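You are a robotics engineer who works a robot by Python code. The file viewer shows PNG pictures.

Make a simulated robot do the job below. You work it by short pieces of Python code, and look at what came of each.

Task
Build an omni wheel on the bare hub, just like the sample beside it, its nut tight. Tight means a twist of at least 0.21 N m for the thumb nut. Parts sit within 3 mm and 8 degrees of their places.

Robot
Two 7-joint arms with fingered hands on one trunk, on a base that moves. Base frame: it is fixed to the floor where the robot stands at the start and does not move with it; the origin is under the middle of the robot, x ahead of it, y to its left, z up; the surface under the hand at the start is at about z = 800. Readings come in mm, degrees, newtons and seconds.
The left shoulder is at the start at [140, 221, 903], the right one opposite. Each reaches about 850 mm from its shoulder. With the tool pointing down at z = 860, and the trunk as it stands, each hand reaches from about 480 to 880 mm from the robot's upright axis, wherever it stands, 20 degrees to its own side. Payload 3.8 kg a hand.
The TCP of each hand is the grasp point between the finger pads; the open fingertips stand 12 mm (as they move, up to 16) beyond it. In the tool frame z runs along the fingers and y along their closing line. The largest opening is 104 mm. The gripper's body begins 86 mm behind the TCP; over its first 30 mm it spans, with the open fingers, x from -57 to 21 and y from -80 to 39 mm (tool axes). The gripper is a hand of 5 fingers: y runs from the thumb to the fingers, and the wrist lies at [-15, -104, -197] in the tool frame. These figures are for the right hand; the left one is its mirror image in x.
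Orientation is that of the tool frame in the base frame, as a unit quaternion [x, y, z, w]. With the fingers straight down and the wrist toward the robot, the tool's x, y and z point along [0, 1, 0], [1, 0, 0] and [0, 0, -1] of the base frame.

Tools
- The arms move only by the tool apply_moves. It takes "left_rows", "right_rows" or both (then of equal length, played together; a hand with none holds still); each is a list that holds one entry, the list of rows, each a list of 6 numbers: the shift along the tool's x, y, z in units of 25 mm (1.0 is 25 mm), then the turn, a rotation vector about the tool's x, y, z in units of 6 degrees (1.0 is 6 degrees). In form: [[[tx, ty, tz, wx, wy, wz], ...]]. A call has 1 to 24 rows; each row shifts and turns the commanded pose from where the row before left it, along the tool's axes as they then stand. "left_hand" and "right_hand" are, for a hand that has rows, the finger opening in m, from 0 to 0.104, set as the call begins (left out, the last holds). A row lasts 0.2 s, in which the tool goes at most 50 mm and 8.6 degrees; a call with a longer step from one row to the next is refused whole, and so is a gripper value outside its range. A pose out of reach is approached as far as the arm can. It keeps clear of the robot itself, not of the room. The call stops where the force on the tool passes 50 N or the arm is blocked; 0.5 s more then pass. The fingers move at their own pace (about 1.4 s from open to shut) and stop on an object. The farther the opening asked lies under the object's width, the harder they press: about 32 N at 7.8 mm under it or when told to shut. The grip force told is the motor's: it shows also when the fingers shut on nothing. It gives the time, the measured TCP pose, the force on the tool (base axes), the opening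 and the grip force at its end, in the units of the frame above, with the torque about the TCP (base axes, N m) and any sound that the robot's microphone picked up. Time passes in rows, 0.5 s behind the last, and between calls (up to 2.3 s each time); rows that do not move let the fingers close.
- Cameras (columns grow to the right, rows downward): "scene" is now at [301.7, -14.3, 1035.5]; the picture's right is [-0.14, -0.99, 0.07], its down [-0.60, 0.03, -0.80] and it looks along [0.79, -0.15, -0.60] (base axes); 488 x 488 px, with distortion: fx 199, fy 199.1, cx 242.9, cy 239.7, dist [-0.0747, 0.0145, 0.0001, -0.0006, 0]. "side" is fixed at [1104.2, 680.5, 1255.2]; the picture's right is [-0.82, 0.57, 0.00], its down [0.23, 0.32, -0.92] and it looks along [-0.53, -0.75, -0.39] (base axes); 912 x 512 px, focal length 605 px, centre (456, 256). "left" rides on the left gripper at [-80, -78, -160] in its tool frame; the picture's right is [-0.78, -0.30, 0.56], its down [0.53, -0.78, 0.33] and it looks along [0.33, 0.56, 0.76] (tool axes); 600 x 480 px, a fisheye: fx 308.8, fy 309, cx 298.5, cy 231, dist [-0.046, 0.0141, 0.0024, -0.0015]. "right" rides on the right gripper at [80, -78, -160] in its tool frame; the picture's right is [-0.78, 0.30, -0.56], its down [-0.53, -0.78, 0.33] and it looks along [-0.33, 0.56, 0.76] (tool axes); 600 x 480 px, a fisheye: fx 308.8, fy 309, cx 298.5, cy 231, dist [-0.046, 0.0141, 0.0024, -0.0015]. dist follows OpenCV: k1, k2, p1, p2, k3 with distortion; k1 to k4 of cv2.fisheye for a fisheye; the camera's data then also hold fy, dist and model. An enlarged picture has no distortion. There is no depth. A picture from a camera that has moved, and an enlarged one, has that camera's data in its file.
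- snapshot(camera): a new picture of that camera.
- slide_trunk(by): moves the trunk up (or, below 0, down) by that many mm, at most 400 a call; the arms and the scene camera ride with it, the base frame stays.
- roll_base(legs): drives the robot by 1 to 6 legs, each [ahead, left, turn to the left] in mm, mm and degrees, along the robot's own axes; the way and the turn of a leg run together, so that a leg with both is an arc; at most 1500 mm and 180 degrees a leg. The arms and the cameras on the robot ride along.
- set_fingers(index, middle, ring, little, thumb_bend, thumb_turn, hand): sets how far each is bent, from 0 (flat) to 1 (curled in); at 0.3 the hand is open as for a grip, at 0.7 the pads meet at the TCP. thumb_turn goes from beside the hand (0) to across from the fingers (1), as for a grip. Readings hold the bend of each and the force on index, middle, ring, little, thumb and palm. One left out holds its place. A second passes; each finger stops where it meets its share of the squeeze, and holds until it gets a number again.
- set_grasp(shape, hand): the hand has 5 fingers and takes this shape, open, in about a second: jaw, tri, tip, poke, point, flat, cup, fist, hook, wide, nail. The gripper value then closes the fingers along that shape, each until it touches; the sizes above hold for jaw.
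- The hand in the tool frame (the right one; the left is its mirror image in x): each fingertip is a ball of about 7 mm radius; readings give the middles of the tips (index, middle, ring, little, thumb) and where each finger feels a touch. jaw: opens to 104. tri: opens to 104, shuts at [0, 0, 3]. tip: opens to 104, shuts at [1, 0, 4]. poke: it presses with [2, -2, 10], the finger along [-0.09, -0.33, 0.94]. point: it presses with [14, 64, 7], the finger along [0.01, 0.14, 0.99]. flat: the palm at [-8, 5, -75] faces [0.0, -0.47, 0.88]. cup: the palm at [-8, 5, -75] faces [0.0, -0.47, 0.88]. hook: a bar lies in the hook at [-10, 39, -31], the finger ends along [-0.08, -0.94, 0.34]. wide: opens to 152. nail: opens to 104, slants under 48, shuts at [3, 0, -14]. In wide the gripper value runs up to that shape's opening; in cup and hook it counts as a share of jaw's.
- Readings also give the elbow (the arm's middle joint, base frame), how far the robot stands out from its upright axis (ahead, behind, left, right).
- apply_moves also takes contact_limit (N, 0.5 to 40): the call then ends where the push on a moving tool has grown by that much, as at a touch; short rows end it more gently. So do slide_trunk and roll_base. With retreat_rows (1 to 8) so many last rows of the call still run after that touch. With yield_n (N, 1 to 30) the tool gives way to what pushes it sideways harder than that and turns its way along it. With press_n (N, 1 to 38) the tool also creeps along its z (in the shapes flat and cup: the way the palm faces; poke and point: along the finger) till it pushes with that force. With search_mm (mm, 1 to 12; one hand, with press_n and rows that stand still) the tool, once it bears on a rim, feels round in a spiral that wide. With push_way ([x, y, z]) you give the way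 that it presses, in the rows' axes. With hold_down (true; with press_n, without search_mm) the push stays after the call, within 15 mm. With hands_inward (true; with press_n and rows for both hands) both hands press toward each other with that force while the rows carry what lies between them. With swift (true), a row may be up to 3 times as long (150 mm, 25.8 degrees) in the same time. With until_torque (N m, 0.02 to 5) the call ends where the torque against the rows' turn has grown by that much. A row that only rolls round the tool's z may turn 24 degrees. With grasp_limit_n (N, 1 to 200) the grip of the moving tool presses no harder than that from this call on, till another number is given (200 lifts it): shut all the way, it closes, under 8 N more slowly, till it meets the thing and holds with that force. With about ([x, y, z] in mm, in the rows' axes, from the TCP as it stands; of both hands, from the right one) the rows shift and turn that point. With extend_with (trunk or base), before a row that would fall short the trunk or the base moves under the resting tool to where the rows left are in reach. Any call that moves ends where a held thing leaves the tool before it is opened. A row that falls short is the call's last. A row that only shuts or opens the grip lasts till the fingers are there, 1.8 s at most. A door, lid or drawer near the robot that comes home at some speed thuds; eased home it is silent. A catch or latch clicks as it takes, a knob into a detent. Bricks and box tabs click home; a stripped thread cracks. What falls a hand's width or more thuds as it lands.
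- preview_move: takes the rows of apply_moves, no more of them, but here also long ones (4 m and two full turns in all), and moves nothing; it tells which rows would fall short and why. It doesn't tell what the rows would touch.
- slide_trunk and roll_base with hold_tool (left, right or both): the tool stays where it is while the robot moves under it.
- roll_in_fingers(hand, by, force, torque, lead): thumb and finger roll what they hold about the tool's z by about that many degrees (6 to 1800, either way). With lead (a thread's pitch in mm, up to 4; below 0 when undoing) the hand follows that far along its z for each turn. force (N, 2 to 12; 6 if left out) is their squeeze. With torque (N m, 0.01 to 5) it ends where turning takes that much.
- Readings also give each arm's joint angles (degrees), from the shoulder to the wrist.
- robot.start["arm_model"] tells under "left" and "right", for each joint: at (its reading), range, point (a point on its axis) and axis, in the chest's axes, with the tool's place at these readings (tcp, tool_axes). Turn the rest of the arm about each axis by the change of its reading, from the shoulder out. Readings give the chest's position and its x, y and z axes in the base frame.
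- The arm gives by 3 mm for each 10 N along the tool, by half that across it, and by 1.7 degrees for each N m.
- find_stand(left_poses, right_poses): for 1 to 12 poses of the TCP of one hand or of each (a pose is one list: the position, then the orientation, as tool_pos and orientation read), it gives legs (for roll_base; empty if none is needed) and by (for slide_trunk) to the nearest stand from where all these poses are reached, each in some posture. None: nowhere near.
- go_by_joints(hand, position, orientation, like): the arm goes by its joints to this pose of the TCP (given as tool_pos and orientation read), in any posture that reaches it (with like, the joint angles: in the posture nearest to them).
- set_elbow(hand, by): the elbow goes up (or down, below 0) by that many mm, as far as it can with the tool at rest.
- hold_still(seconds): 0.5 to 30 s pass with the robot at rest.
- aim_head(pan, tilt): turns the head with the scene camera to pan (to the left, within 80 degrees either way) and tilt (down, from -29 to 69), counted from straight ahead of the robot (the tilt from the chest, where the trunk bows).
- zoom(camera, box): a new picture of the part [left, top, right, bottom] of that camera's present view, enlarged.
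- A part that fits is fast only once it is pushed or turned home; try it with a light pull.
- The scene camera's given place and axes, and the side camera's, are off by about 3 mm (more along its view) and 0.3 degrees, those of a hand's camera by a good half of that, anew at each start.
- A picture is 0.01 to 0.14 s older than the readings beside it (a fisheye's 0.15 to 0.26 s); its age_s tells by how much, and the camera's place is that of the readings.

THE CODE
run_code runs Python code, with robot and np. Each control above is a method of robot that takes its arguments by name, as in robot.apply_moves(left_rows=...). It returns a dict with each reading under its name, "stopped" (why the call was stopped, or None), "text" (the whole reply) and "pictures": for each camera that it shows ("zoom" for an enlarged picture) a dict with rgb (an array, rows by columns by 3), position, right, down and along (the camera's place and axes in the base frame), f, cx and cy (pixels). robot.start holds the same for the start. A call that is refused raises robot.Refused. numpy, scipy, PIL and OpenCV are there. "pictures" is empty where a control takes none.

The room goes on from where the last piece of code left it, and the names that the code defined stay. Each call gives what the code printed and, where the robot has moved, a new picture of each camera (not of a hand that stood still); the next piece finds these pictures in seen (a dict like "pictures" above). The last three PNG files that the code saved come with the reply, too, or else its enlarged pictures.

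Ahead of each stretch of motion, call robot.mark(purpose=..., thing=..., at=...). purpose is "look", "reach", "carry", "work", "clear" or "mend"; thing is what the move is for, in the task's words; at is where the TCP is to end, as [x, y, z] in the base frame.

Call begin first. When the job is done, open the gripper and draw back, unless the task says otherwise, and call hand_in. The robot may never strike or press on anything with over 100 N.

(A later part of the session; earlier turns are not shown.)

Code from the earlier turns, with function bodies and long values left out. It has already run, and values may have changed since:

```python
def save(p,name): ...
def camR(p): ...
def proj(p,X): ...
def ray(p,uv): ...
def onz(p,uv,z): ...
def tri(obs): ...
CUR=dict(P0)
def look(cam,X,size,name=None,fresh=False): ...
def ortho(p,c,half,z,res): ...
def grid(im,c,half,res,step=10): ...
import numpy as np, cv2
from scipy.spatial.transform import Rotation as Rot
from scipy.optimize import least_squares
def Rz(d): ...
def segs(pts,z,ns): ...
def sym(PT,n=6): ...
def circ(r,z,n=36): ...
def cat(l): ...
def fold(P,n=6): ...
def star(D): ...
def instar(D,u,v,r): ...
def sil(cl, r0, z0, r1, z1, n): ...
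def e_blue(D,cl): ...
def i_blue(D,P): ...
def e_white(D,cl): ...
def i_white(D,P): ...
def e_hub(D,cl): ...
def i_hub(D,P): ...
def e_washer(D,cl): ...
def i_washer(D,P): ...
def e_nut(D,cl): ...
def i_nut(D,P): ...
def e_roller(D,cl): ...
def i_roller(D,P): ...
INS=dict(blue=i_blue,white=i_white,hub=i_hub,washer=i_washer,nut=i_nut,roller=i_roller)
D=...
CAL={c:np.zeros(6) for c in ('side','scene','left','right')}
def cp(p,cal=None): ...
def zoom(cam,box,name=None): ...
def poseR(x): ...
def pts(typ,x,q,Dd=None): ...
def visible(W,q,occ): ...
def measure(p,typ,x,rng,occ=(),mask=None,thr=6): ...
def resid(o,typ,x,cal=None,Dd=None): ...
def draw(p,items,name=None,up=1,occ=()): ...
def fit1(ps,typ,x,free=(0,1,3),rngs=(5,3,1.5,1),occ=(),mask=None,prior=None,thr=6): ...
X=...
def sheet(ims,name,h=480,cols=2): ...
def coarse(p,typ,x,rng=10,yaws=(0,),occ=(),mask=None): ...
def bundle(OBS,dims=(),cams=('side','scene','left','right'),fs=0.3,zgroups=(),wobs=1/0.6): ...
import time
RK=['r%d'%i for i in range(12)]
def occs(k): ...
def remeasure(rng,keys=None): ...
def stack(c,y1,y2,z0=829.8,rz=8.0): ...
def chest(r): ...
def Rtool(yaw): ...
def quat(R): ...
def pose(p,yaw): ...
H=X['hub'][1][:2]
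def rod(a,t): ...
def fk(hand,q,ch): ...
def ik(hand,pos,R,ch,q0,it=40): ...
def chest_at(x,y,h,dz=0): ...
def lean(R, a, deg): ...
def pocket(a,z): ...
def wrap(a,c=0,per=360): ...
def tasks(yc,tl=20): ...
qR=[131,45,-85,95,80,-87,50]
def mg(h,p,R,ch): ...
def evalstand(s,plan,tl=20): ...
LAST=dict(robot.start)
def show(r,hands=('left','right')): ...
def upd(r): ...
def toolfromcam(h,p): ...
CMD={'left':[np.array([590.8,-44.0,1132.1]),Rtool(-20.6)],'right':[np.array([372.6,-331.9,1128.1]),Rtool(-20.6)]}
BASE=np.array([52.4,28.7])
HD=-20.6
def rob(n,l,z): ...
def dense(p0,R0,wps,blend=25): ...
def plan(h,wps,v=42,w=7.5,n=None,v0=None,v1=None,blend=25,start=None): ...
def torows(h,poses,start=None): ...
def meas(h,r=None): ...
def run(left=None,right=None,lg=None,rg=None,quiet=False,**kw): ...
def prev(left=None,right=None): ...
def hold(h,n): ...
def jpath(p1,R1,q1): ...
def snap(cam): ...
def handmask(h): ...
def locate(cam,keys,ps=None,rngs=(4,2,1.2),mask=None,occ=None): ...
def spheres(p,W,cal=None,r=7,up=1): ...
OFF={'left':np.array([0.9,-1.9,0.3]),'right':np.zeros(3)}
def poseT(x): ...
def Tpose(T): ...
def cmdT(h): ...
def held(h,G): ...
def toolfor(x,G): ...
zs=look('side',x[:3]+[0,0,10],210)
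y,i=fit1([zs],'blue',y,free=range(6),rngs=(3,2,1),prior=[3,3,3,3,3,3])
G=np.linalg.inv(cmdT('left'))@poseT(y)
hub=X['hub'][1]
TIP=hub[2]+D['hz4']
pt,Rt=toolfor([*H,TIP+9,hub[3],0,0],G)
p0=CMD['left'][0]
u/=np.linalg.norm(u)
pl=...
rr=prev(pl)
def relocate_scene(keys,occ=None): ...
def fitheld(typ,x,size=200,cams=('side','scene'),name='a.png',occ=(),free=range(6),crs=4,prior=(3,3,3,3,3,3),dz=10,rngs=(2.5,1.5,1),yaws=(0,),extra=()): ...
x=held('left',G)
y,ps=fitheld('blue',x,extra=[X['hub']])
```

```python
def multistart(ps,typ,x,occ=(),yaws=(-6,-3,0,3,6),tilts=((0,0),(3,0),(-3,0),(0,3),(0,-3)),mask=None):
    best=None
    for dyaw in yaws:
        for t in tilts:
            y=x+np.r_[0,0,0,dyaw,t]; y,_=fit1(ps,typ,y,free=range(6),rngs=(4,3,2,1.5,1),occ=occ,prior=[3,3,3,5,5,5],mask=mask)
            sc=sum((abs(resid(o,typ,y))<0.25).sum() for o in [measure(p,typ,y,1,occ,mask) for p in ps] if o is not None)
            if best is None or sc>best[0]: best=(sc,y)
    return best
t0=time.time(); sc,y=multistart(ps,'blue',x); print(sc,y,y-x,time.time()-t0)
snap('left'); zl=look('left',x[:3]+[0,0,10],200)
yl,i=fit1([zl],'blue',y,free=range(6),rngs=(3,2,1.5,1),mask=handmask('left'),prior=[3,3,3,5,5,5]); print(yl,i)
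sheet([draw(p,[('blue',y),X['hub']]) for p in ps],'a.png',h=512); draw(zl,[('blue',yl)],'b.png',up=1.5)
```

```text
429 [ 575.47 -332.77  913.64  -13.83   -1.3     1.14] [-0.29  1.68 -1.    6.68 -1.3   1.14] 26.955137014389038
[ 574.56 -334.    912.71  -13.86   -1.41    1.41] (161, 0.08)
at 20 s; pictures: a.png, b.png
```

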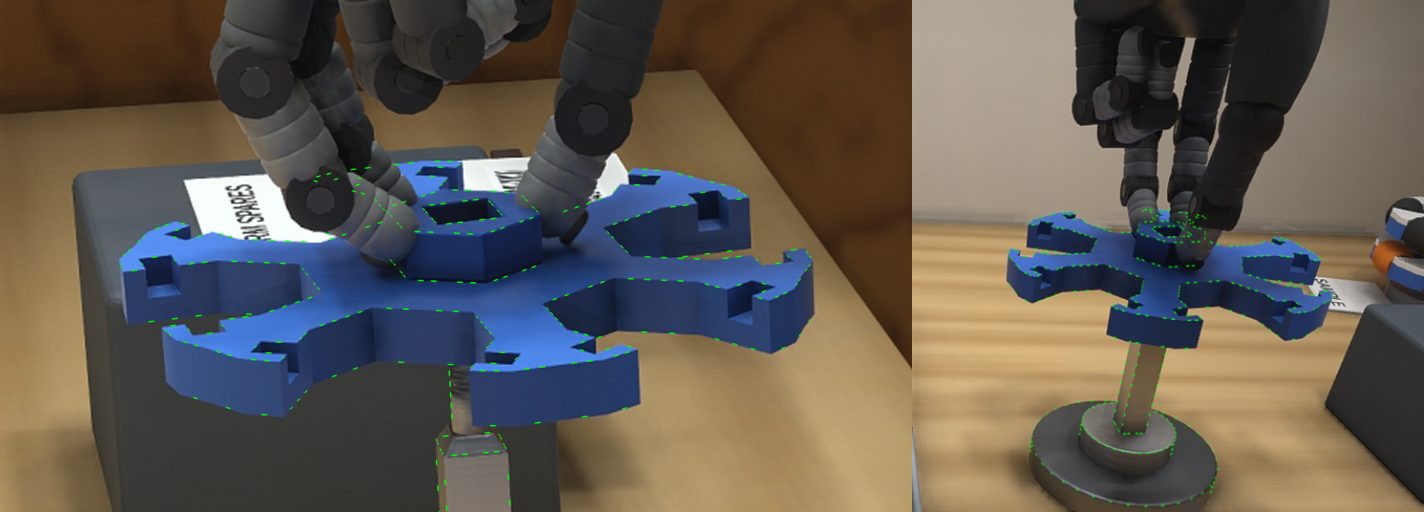

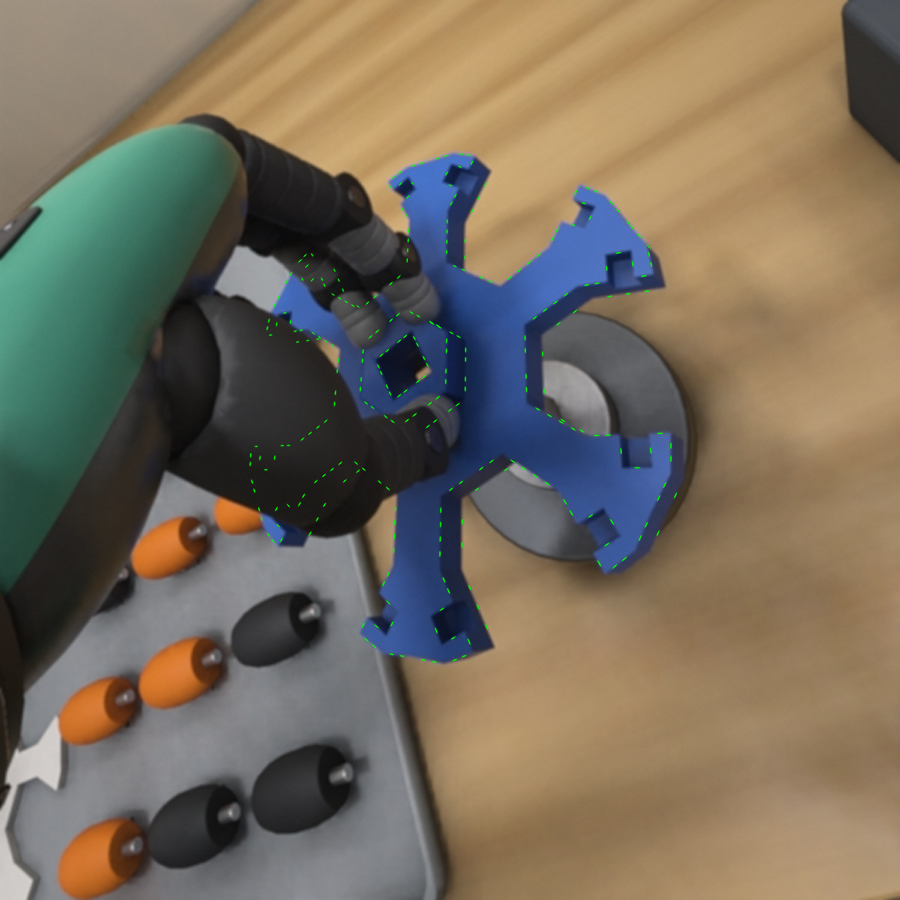

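```python
G=np.linalg.inv(cmdT('left'))@poseT(y)
pa,Ra=toolfor([*H,909,hub[3],0,0],G); pt,Rt=toolfor([*H,890,hub[3],0,0],G)
r=run(left=plan('left',[(pa,lean(Ra,0,0),3),(pt,Rt)],v=10,v0=5,v1=5))
x=held('left',G); y,ps=fitheld('blue',x,extra=[X['hub']],yaws=(-4,-2,0,2,4,6),rngs=(3,2,1.5,1))
```

```text
t 21.3 stopped=None
 left pos [573.9, -337.4, 915.8] yaw -26.9 zax [0.039, -0.006, -0.999] F [0.2, 0.5, -1.0] M [-0.01, 0.0, -0.01] gap 22.1 grip 19.7 ff [7.0, 8.6, 0.1, 0.0, 15.1, 0.0] q [142, -5, -85, 67, 76, -87, 66] {'left_touch': [[-7.1, 12.7, 3.3], [9.3, 15.3, 4.4], None, None, [-1.6, -13.8, 2.1]], "left joints allow a turn about the tool's z of": [90.0, -20.0]} 
   left rows 3 meas-cmd [-2.65 -1.1   0.76] [-0.08  0.09  0.03] tips [[-10.2, 16.0, 3.8], [8.8, 18.8, 4.3], [-1.1, -18.5, 2.0]]
blue at [ 576.53 -334.8   889.86  -20.08    0.19   -0.28] vs expected [ 0.77 -0.35 -0.14  0.43  0.19 -0.28] [(245, 0.06), (233, 0.09)]
at 21 s; pictures: scene, left, side, a.png
```

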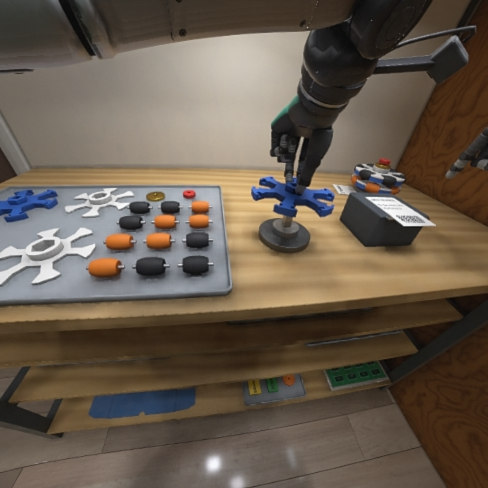

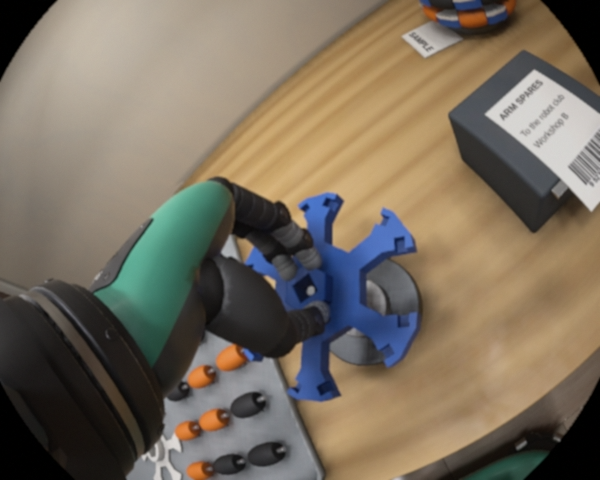

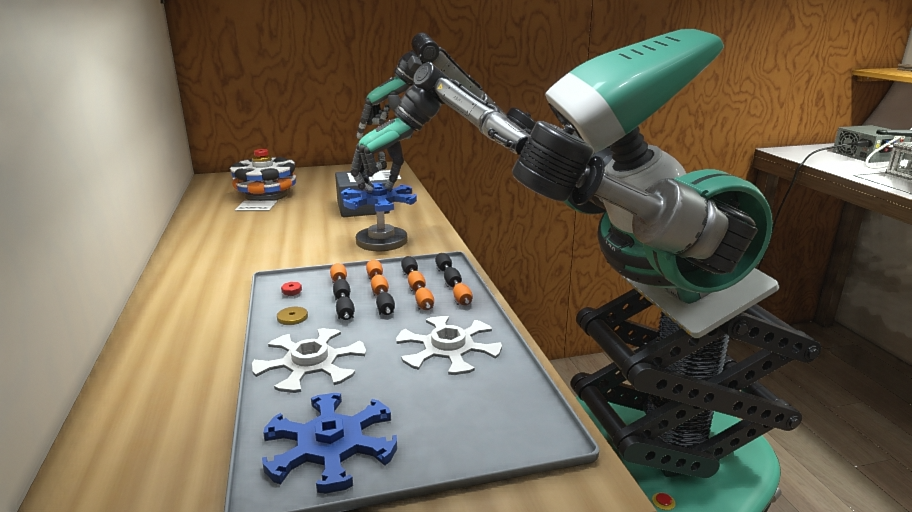

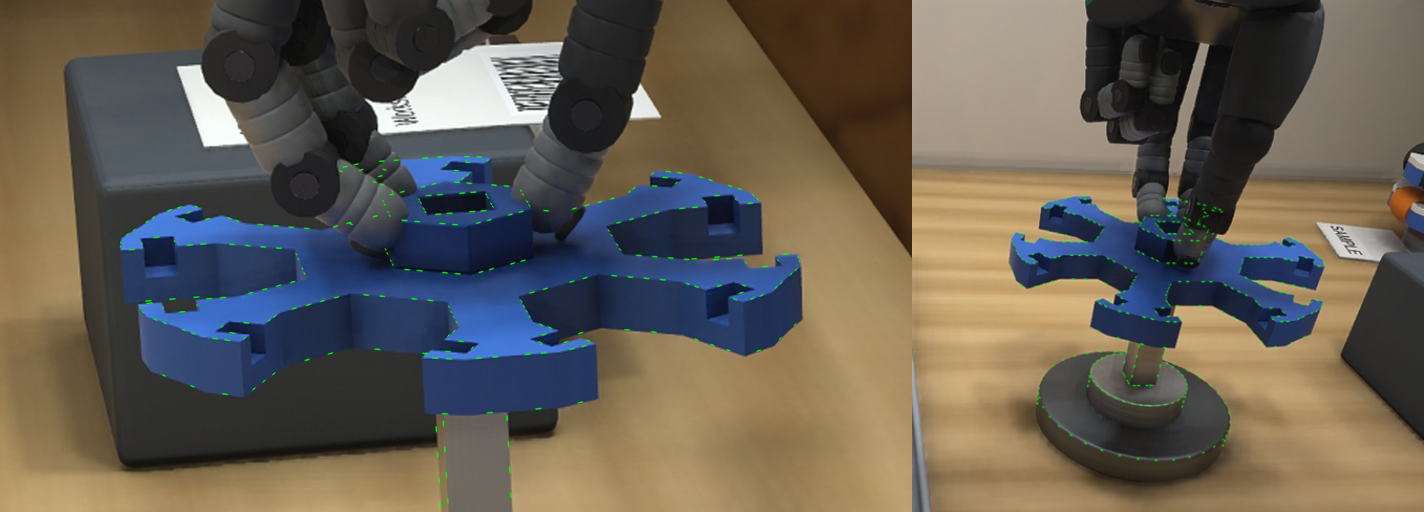

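```python
G=np.linalg.inv(cmdT('left'))@poseT(y)
Z0=hub[2]+D['hz2']
pa,Ra=toolfor([*H,888,hub[3],0,0],G); pb,_=toolfor([*H,878,hub[3],0,0],G); pt,Rt=toolfor([*H,Z0-0.3,hub[3],0,0],G)
pl=[(pa,Ra)]+[(pa+(pt-pa)*t,Rt) for t in np.linspace(0,1,13)[1:]]
r=run(left=pl,contact_limit=7)
x=held('left',G); y,ps=fitheld('blue',x,occ=[X['hub']],rngs=(3,2,1.5,1)); print(Z0)
```

```text
t 24.3 stopped=None
 left pos [573.9, -335.7, 854.4] yaw -27.5 zax [0.041, -0.006, -0.999] F [-1.0, 1.1, 1.7] M [-0.02, -0.02, -0.01] gap 22.1 grip 20.4 ff [7.6, 8.7, 0.0, 0.0, 17.3, 0.1] q [138, -2, -89, 75, 72, -83, 71] {'left_touch': [[-6.7, 12.7, 3.2], [9.5, 14.8, 3.0], None, None, [-0.8, -13.7, 1.6]], "left joints allow a turn about the tool's z of": [100.0, -40.0]} 
   left rows 13 meas-cmd [-1.99  0.17 -0.21] [ 0.18 -0.29 -0.12] tips [[-10.2, 16.0, 3.8], [8.8, 17.9, 3.2], [-1.1, -18.5, 2.0]]
blue at [ 576.13 -333.95  830.36  -20.65    0.08    0.14] vs expected [ 0.38  0.5   0.93 -0.15  0.08  0.14] [(218, 0.08), (214, 0.09)]
829.7329441528108
at 24 s; pictures: scene, left, side, a.png
```

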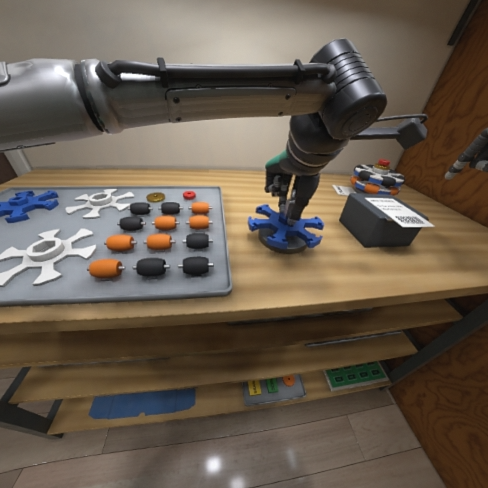

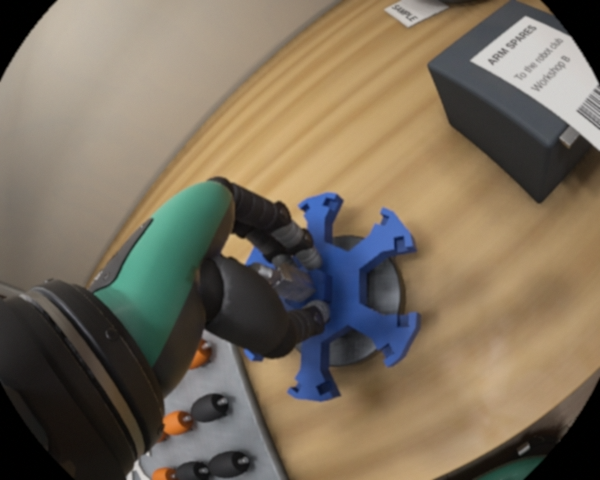

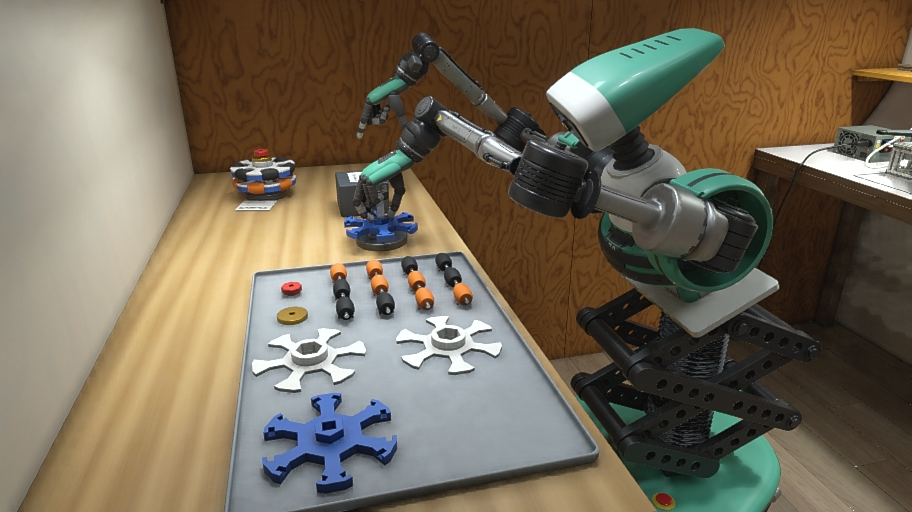

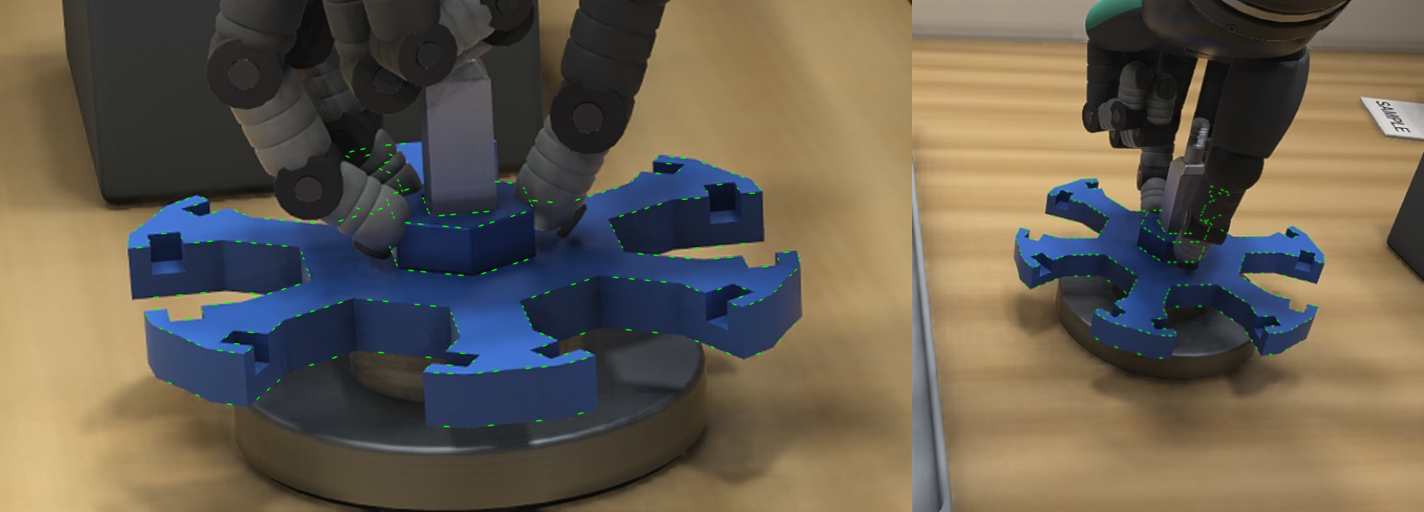

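```python
CH=chest_at(*BASE,HD,2)
for a in -20.5+30*np.arange(12):
    s='%6.1f '%wrap(a)
    for hd in ('left','right'):
        for yv in (a-360,a-180,a):
            if -135<yv<85:
                z=838+30*(round((a+20.5)/30)%2); R=lean(Rtool(yv),a,25)
                res=[ik(hd,pocket(a,z+dz),R,CH,qR) for dz in (0,70)]
                s+=' | %s yaw %4d: %4d %4d'%(hd[0],yv,res[0][1],res[1][1])
    print(s)
for k in RK: print(k,[round(ik(hd,X[k][1][:3]+[0,0,dz],Rtool(-20.5),CH,qR)[1]) for hd in ('left','right') for dz in (0,80)])
```

```text
-20.5  | l yaw  -20:  -94 -100 | r yaw  -20:   22   17
   9.5  | l yaw    9:  -40  -84 | r yaw    9:   21   15
  39.5  | l yaw   39:    8   -9 | r yaw   39:   24   17
  69.5  | l yaw -110:   43   40 | l yaw   69:    8  -27 | r yaw -110:  -24  -50 | r yaw   69:   19   13
  99.5  | l yaw  -80:   35   39 | r yaw  -80:    4    1
 129.5  | l yaw  -50:   28   34 | r yaw  -50:    8    5
 159.5  | l yaw  -20:   20   19 | r yaw  -20:    0    6
-170.5  | l yaw    9:  -56  -65 | r yaw    9:   10   17
-140.5  | l yaw   39: -404 -921 | r yaw   39:   34   38
-110.5  | l yaw -110: -160 -182 | l yaw   69: -464 -492 | r yaw -110:    8    2 | r yaw   69:   23   19
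 -80.5  | l yaw  -80: -156 -171 | r yaw  -80:   15    9
 -50.5  | l yaw  -50: -142 -171 | r yaw  -50:   17   11
r0 [13, 20, 24, 21]
r1 [17, 20, 25, 21]
r2 [24, 20, 25, 21]
r3 [26, 24, 23, 21]
r4 [28, 23, 28, 24]
r5 [28, 23, 28, 24]
r6 [33, 27, 19, 15]
r7 [32, 27, 31, 27]
r8 [31, 27, 31, 27]
r9 [36, 30, 10, 1]
r10 [35, 30, 25, 21]
r11 [35, 30, 35, 30]
at 24 s; pictures: none, as the robot has not moved
```

```python
X['B1']=('blue',y.copy()); del X['b1']
def truetool(h,keys,sizes=None,occ=None,mask=None):
    snap(h); ps=[look(h,X[k][1][:3]+[0,0,8 if X[k][0]!='roller' else 0],190 if X[k][0] in('blue','white','hub') else 130) for k in keys]
    c0_=CAL[h].copy(); c=c0_.copy(); mk=mask or handmask(h)
    for r in (4,2,1.2):
        CAL[h]=c; ob=[(k,o) for k,p in zip(keys,ps) for o in [measure(p,*X[k],r,(occs(k) if occ is None else occ),mk)] if o is not None]; CAL[h]=c0_
        s=least_squares(lambda v:np.concatenate([resid(o,*X[k],v) for k,o in ob]+[(v-c0_)/np.array([1.5,1.5,1.5,.15,.15,.15])*0.3]),c,loss='soft_l1' if r>2 else 'cauchy',f_scale=r/5); c=s.x
    q=cp(CUR[h],c); Ri=Rot.from_rotvec(np.radians(c0_[3:])).as_matrix().T@camR(q); g=dict(position=q['position']-Ri.T@c0_[:3],right=Ri[0],down=Ri[1],along=Ri[2])
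    p,R=toolfromcam(h,g); print(h,'true-cmd',p-CMD[h][0],np.degrees(Rot.from_matrix(R@CMD[h][1].T).as_rotvec()),'fit',len(s.fun),np.median(abs(s.fun)).round(2))
    return p,R,c,ps
ONTRAY=list(RK)
def occs(k): return [X[j] for j in ONTRAY if j!=k and np.linalg.norm(X[j][1][:2]-X[k][1][:2])<100]
robot.mark(purpose='clear',thing='first blue plate',at=[*H.round().tolist(),930])
r=run(left=hold('left',1),lg=0.038)
r0=X['r0'][1]; p0,R0=CMD['left']
robot.mark(purpose='reach',thing='orange roller',at=r0[:3].round().tolist())
up=np.r_[p0[:2],945]; tgt=np.r_[r0[:2],850]-[-0.8,-0.8,0]
pl=plan('left',[(up,R0,18),(tgt+[0,0,60],Rtool(r0[3]),45),(tgt,Rtool(r0[3]))],v=42,v0=10,v1=10)
r=run(left=pl)
```

```text
t 25.8 stopped=None
 left pos [574.2, -335.7, 854.6] yaw -27.5 zax [0.037, -0.008, -0.999] F [0.6, 0.6, 1.8] M [0.02, 0.05, 0.03] gap 38.2 grip 0.0 ff [0.0, 0.1, 0.0, 0.0, 1.5, 0.0] q [138, -2, -89, 74, 72, -83, 71] {'left_mean force': [-0.11, -0.48, 1.06], 'left_touch': [None, None, None, None, [-3.9, -29.9, 11.3]], 'right_mean force': [-0.23, 0.05, 0.0], "left joints allow a turn about the tool's z of": [100.0, -40.0]} 
   left rows 1 meas-cmd [-1.69  0.17 -0.01] [ 0.06 -0.09 -0.12] tips [[-9.2, 26.4, 3.8], [9.2, 26.2, 3.2], [-0.4, -26.8, 2.4]]
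t 29.0 stopped=None
 left pos [598.4, -20.8, 850.7] yaw -20.8 zax [-0.002, 0.003, -1.0] F [0.0, -0.2, -0.2] M [-0.05, -0.02, 0.02] gap 38.8 grip 0.1 ff [0.0, 0.0, 0.0, 0.1, 0.1, 0.1] q [137, 59, -82, 128, 78, -90, 69] {"left joints allow a turn about the tool's z of": [210.0, -130.0]} 
   left rows 13 meas-cmd [-1.94 -0.24  0.7 ] [ 0.19  0.13 -0.16] tips [[-9.2, 26.4, 3.8], [9.2, 26.2, 3.2], [-0.4, -26.8, 2.4]]
at 29 s; pictures: scene, left, side
```

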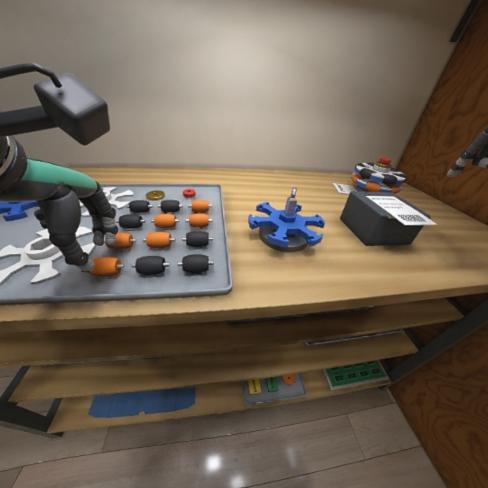

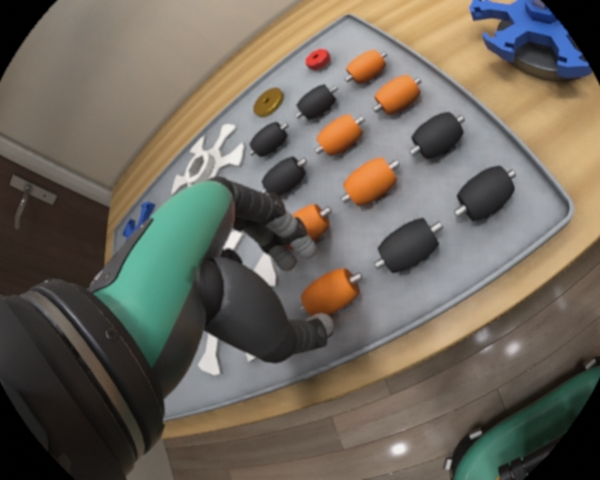

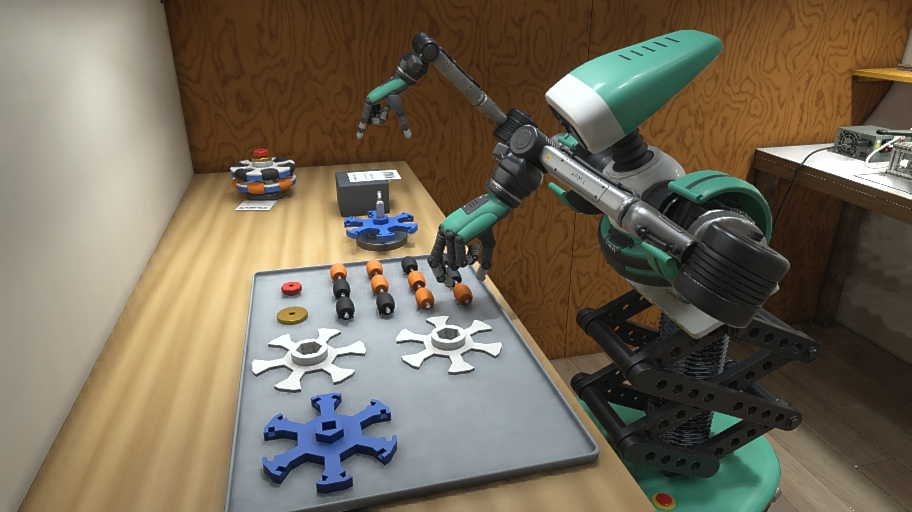

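```python
snap('side')
print('r0 check',fit1([look('side',r0[:3],150)],'roller',r0,rngs=(2,1),occ=occs('r0'))[0]-r0)
relocate_scene(['hub','w2','r2','r11','r5'],occ=[X['B1']])
y,ps=fitheld('blue',X['B1'][1],occ=[X['hub']],crs=0,name='a.png'); X['B1']=('blue',y)
p,R,c,_=truetool('left',['r1','r2','r4','r5','r7','r8'])
tips=np.array(LAST['left_fingertips'])[[0,1,4]]; Wt=tips@R.T+p
zs=look('side',p+[0,0,-15],150); zc=look('scene',p+[0,0,-15],130); zt=look('left',p+[0,0,-10],95)
sheet([spheres(zs,Wt),spheres(zc,Wt),spheres(zt,Wt,c)],'b.png',h=512)
```

```text
r0 check [-0.57 -0.46  0.   -0.02]
scene cal [-1.3   2.09  5.8   0.18  0.17  0.08] change [-0.03  0.34  0.01 -0.04 -0.    0.  ] [('hub', 0.1), ('w2', 0.11), ('r2', 0.19), ('r11', 0.15), ('r5', 0.26)]
blue at [ 576.19 -334.05  830.21  -20.68   -0.01   -0.02] vs expected [ 0.05 -0.1  -0.15 -0.03 -0.09 -0.16] [(242, 0.05), (251, 0.09)]
left true-cmd [0.02 0.55 1.06] [ 0.1   0.03 -0.25] fit 306 0.12
at 29 s; pictures: a.png, b.png
```

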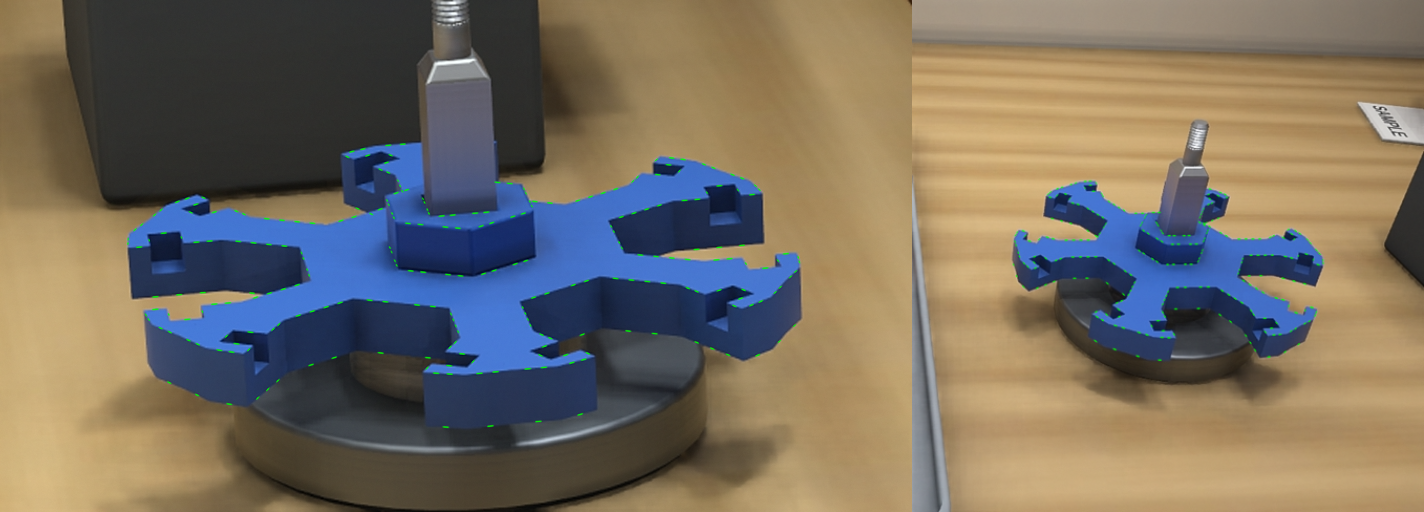

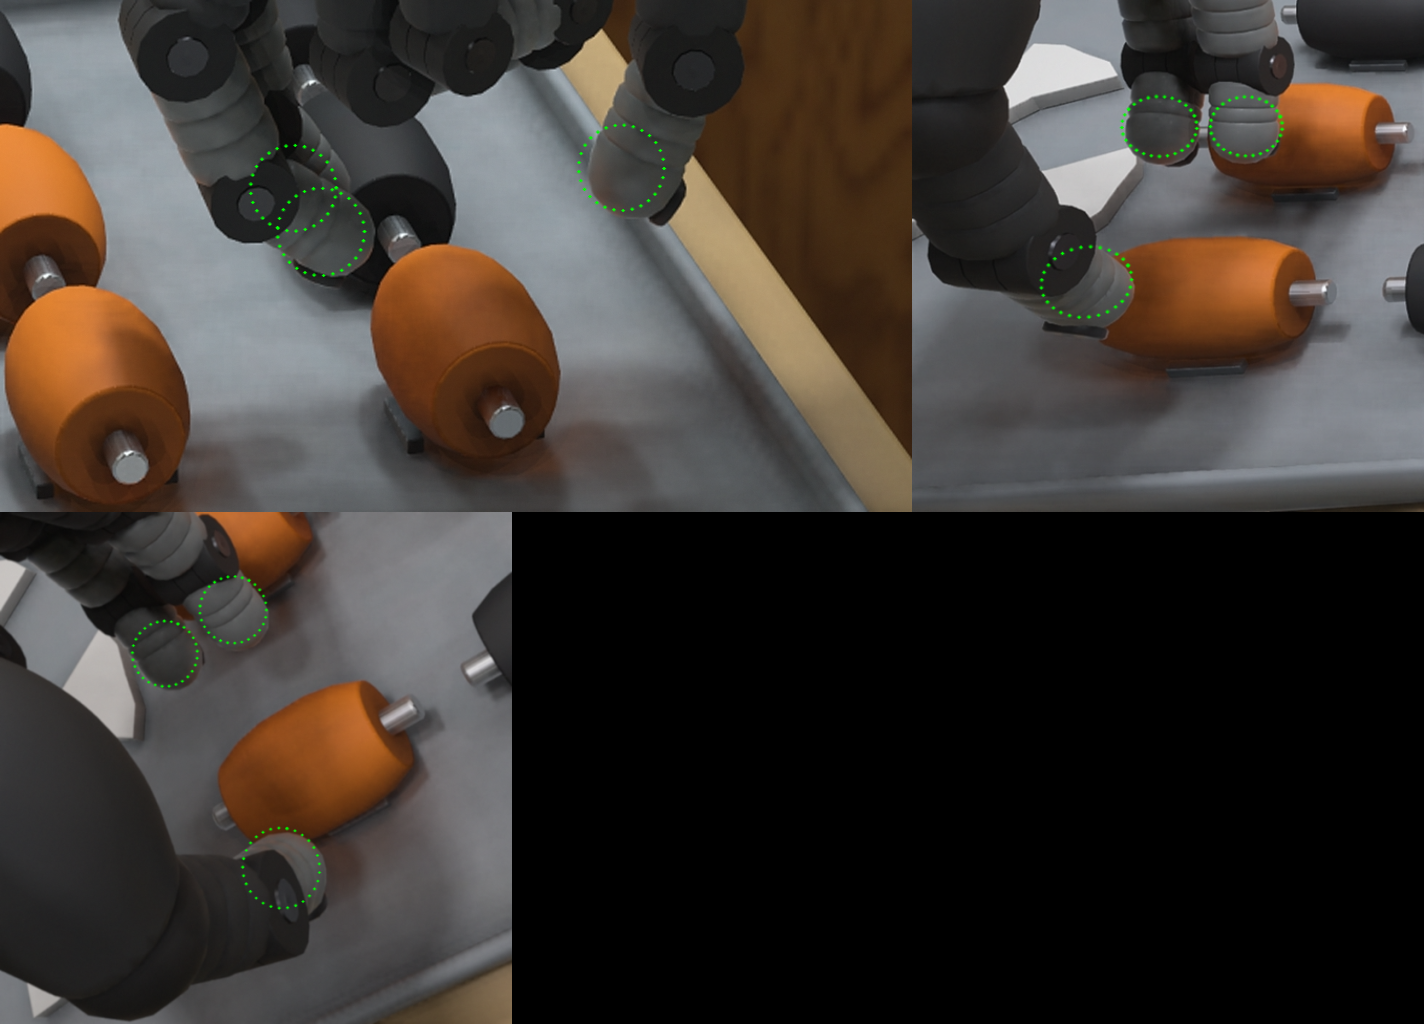

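```python
def pocketpose(plate,a,dz):
    x=X[plate][1]; a=x[3]+60*round((a-x[3])/60)
    return np.r_[x[:2]+62*np.array([np.cos(np.radians(a)),np.sin(np.radians(a))]),x[2]+8+dz],a
def rollerpick(h,k,off,grip=10):
    x=X[k][1]; R=Rtool(x[3]); pg=x[:3]+[0,0,-0.4]-R@[0,-0.2,3.0]-off
    robot.mark(purpose='reach',thing='roller',at=pg.round().tolist())
    p0=CMD[h][0]; wps=[(pg,R)] if np.linalg.norm((p0-pg)[:2])<3 else [(pg+[0,0,24],R,6),(pg,R)]
    r=run(**{h:plan(h,wps,v=16,v0=9,v1=5)},quiet=True); print('down F',r[h+'_force'],r[h+'_finger forces'],r['stopped'])
    if r['stopped'] or max(r[h+'_finger forces'])>2.5: return None
    r=run(**{h:hold(h,1),h[0]+'g':0.0},grasp_limit_n=grip,quiet=True); print('grip',r[h+'_finger_gap'],r[h+'_finger forces'],r.get(h+'_touch'))
    return CMD[h][1].T@(x[:3]-CMD[h][0])
OFF['left']=np.array([-0.3,0.4,0.8])
gc=rollerpick('left','r0',OFF['left']); print(gc)
tgt,a=pocketpose('B1',99.5,22); Rp=lean(Rtool(a-180),a,27); pt=tgt-Rp@gc
p0,R0=CMD['left']
pl=plan('left',[(p0+[0,0,50],R0,25),(pt+[0,0,40]+(p0-pt)*[.25,.25,0],Rp,40),(pt,Rp)],v=36,v0=6,v1=6)
rr=prev(pl)
if 'every row' in rr['text'] and gc is not None:
    robot.mark(purpose='carry',thing='orange roller',at=(pt-[0,0,20]).round().tolist()); ONTRAY.remove('r0')
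    r=run(left=pl)
```

```text
down F [0.4, 0.9, 0.4] [0.0, 0.0, 0.0, 0.0, 0.0, 0.0] None
grip 25.2 [3.7, 4.5, 0.0, 0.0, 7.8, 0.1] [[-7.8, 14.2, 4.4], [8.3, 13.8, 3.9], None, None, [-0.2, -13.3, 2.6]]
[ 0.27 -0.62  1.8 ]
15 every row is in reach
left fingertips at the last pose, as now bent (base frame): [[559.0, -292.0, 867.0], [577.0, -289.0, 867.0], [584.0, -235.0, 912.0], [594.0, -230.0, 917.0], [562.0, -256.0, 852.0]]
t 35.1 stopped=None
 left pos [563.3, -271.8, 862.5] yaw -80.4 zax [0.075, -0.448, -0.891] F [0.1, -0.3, 0.3] M [0.0, -0.02, 0.03] gap 24.6 grip 10.6 ff [3.7, 4.6, 0.0, 0.1, 8.2, 0.0] q [121, 35, -81, 109, 76, -39, 24] {'left_touch': [[-8.3, 14.7, 3.4], [8.6, 13.8, 4.2], None, None, [0.2, -13.5, 1.5]], "left joints allow a turn about the tool's z of": [170.0, -160.0]} 
   left rows 15 meas-cmd [-2.54  0.85  0.4 ] [-0.04  0.05  0.22] tips [[-6.7, 18.2, 3.7], [8.0, 18.4, 3.6], [-0.3, -18.9, 2.0]]
at 35 s; pictures: scene, left, side
```

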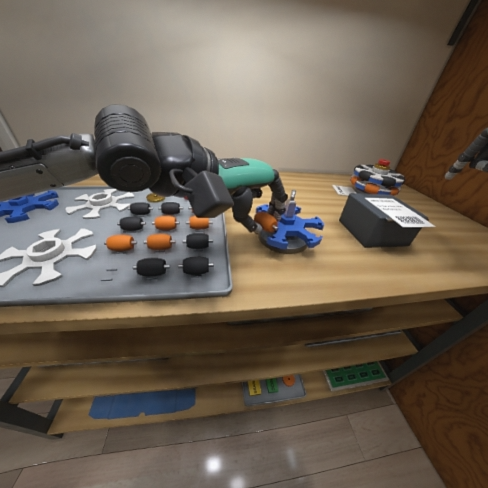

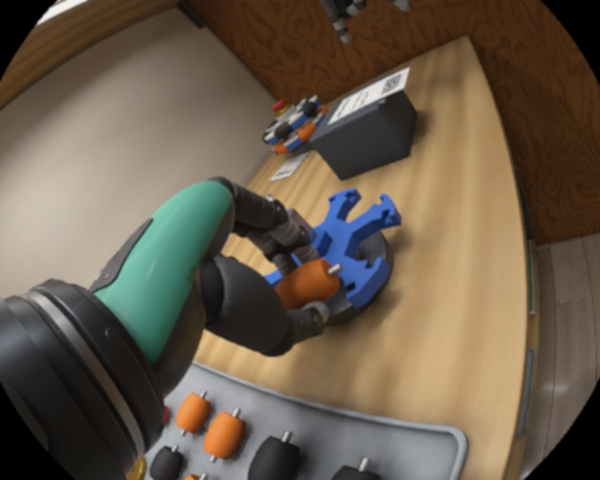

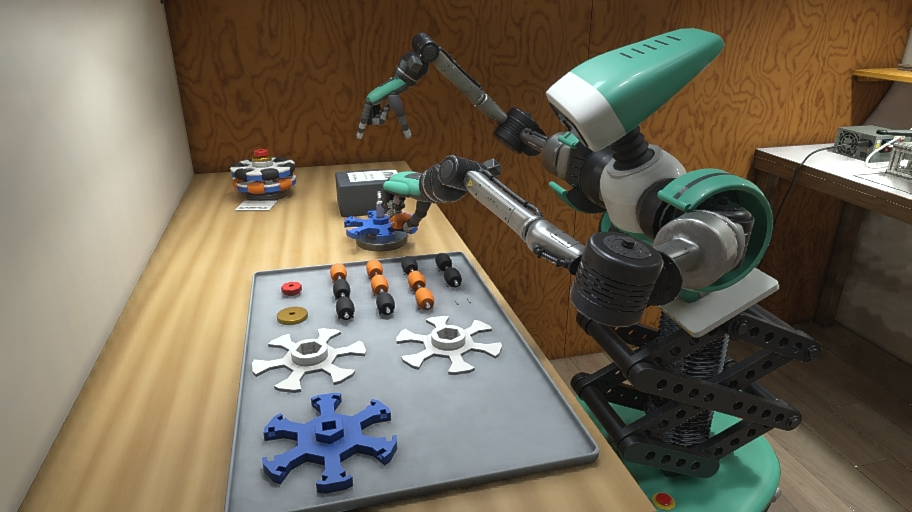

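```python
CAPS=[]
def sethand(h,p=None,R=None):
    global CAPS
    if p is None: p,R=CMD[h]
    t=np.array(LAST[h+'_fingertips']); s=1 if h=='left' else -1; ch=[]
    for i in range(4):
        x,yy,z=t[i]
        if z>-20: ch.append([(x,yy,z,8),(x,yy+15,z-8,9),(x,yy+21,z-31,10),(x,28,-78,11)])
        else:
            x0=s*[-6,10,27,41][i]; ch.append([(x,yy,z,8),(x0*.97,-12,-34-(i==3)*7,9),(x0,12,-25-(i==3)*8,10),(x0,26,-75,11)])
    x,yy,z=t[4]; ch.append([(x,yy,z,8.5),(x,yy-13,z-21,10),(x,-42,-60,15),(x,-48,-100,22)])
    CAPS=[(R@np.array(a[:3])+p,R@np.array(b[:3])+p,a[3],b[3]) for c in ch for a,b in zip(c[:-1],c[1:])]
def i_hand(D,P):
    o=np.zeros(P.shape[:-1],bool)
    for a,b,ra,rb in CAPS:
        d=b-a; t=np.clip((P-a)@d/(d@d),0,1); o|=np.linalg.norm(P-a-t[...,None]*d,axis=-1)<ra+(rb-ra)*t
    return o
INS['hand']=i_hand; HAND=('hand',np.zeros(4))
def recal(p,items,occ,rngs=(3,1.5,1),sig=(1.2,1.2,1.2,.12,.12,.12),mask=None):
    "shift this one picture's camera so that the known items fit"
    c0_=CAL[p['cam']].copy(); cam=p['cam']; c=c0_.copy()
    for r in rngs:
        CAL[cam]=c; ob=[(it,o) for it in items for o in [measure(p,*it,r,occ,mask)] if o is not None]; CAL[cam]=c0_
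        if not ob: return p,0,0
        s=least_squares(lambda v:np.concatenate([resid(o,*it,v) for it,o in ob]+[(v-c0_)/np.array(sig)*0.2]),c,loss='soft_l1' if r>2 else 'cauchy',f_scale=r/5); c=s.x
    q=cp(p,c); q['cam']='none'; return q,len(s.fun)-6,round(float(np.median(abs(s.fun))),2)
CAL['none']=np.zeros(6)
def rollerstate(y):
    ax=poseR(y)[:,1]; return y[:3],ax
def seeroller(h,x,plate,others=(),cams=None,name='a.png',rngs=(2.5,1.5,1,0.7)):
    cams=cams or ('side','scene',h); sethand(h); ps=[]; pl_=X[plate]; base=[pl_,X['hub']]+list(others)
    for c in cams:
        snap(c); mid=(x[:3]*2+pl_[1][:3]+[0,0,8])/3
        p=look(c,mid,{'side':210,'scene':170}.get(c,150))
        q,n,e=recal(p,[pl_],base[1:]+[HAND,('roller',x)],sig=(.3,.3,.3,.01,.01,.01) if c=='side' else (1.2,1.2,1.2,.12,.12,.12),rngs=(1.5,1) if c=='side' else (3.5,2,1))
        ps.append(q); print(' ',c,n,e,end='')
    y,i=fit1(ps,'roller',x,free=range(6),rngs=rngs,occ=base+[HAND],prior=[2,2,2,3,3,3],thr=4)
    per=[(len(o['idx']),np.median(abs(resid(o,'roller',y))).round(2).item()) for o in [measure(p,'roller',y,1,base+[HAND],thr=4) for p in ps] if o is not None]
    Rl=Rz(x[3]); c,ax=rollerstate(y); al=Rl.T@ax
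    print('\n roller off (radial,axial,up)',Rl.T@(c-x[:3]),'yaw %.2f slope %.2f'%(np.degrees(-al[0]),np.degrees(al[2])),per)
    if name:
        ims=[]
        for p in ps:
            im=draw(p,[('roller',y),pl_],occ=base[1:]+[HAND],up=2); u=(proj(cp(p),c+[0,0,-8])[0]*2).astype(int); w=int(2*48*p['f']/np.linalg.norm(p['position']-c))
            im=np.pad(im,((w,w),(w,w),(0,0))); ims.append(cv2.resize(im[u[1]:u[1]+2*w,u[0]:u[0]+2*w],(520,520),interpolation=cv2.INTER_AREA))
        sheet(ims,name,h=520,cols=3)
    return y
x=np.r_[tgt,a,0,0]; y=seeroller('left',x,'B1')
```

```text
side 178 0.05  scene 160 0.05  left 135 0.09
 roller off (radial,axial,up) [-0.24  1.99  0.35] yaw 1.70 slope -0.52 [(34, 0.14), (52, 0.18), (41, 0.17)]
at 35 s; pictures: a.png
```

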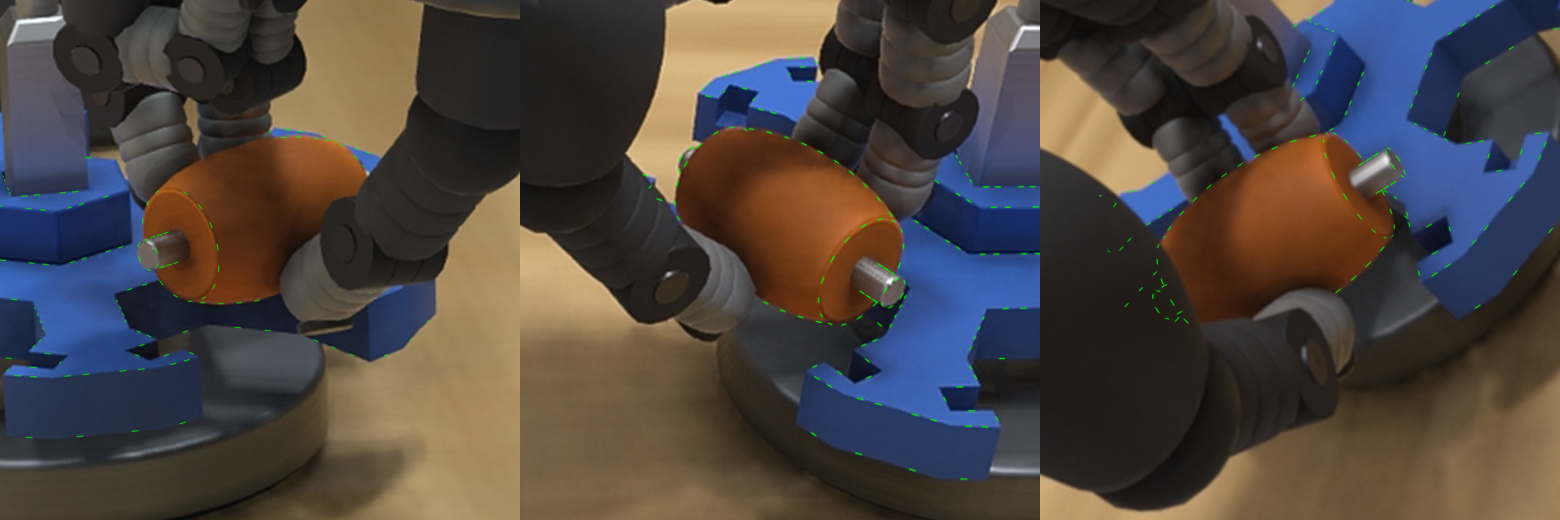

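```python
def rollerdown(h,y,plate,a,dz=1.5,limit=4):
    c,ax=rollerstate(y); tgt,a=pocketpose(plate,a,0); want=Rz(a)[:,1]
    v=np.cross(ax,want); dR=Rot.from_rotvec(v).as_matrix(); p0,R0=CMD[h]; R1=dR@R0; arm=dR@(p0-c); z0=c[2]-tgt[2]
    zs_=[z for z in (18,15,12,9,6.5,4) if dz+1<z<z0-1.5]+[dz]
    pl=[(tgt+[0,0,z]+arm,R1) for z in zs_]
    r=run(**{h:pl},contact_limit=limit,quiet=True); print('down: stopped',r['stopped'],'F',r[h+'_force'],'ff',r[h+'_finger forces'],'meas-cmd',meas(h)[0]-pl[-1][0])
    return np.r_[tgt+[0,0,dz],a,0,0],r
x,r=rollerdown('left',y,'B1',a)
y=seeroller('left',x,'B1')
```

```text
down: stopped None F [0.5, -1.3, 0.6] ff [3.6, 4.6, 0.1, 0.0, 8.0, 0.1] meas-cmd [-0.4   0.34  0.46]
  side 165 0.12  scene 155 0.05  left 139 0.1
 roller off (radial,axial,up) [-0.34 -0.48 -0.45] yaw -1.71 slope 1.25 [(15, 0.1), (33, 0.17), (31, 0.14)]
at 37 s; pictures: scene, left, side, a.png
```

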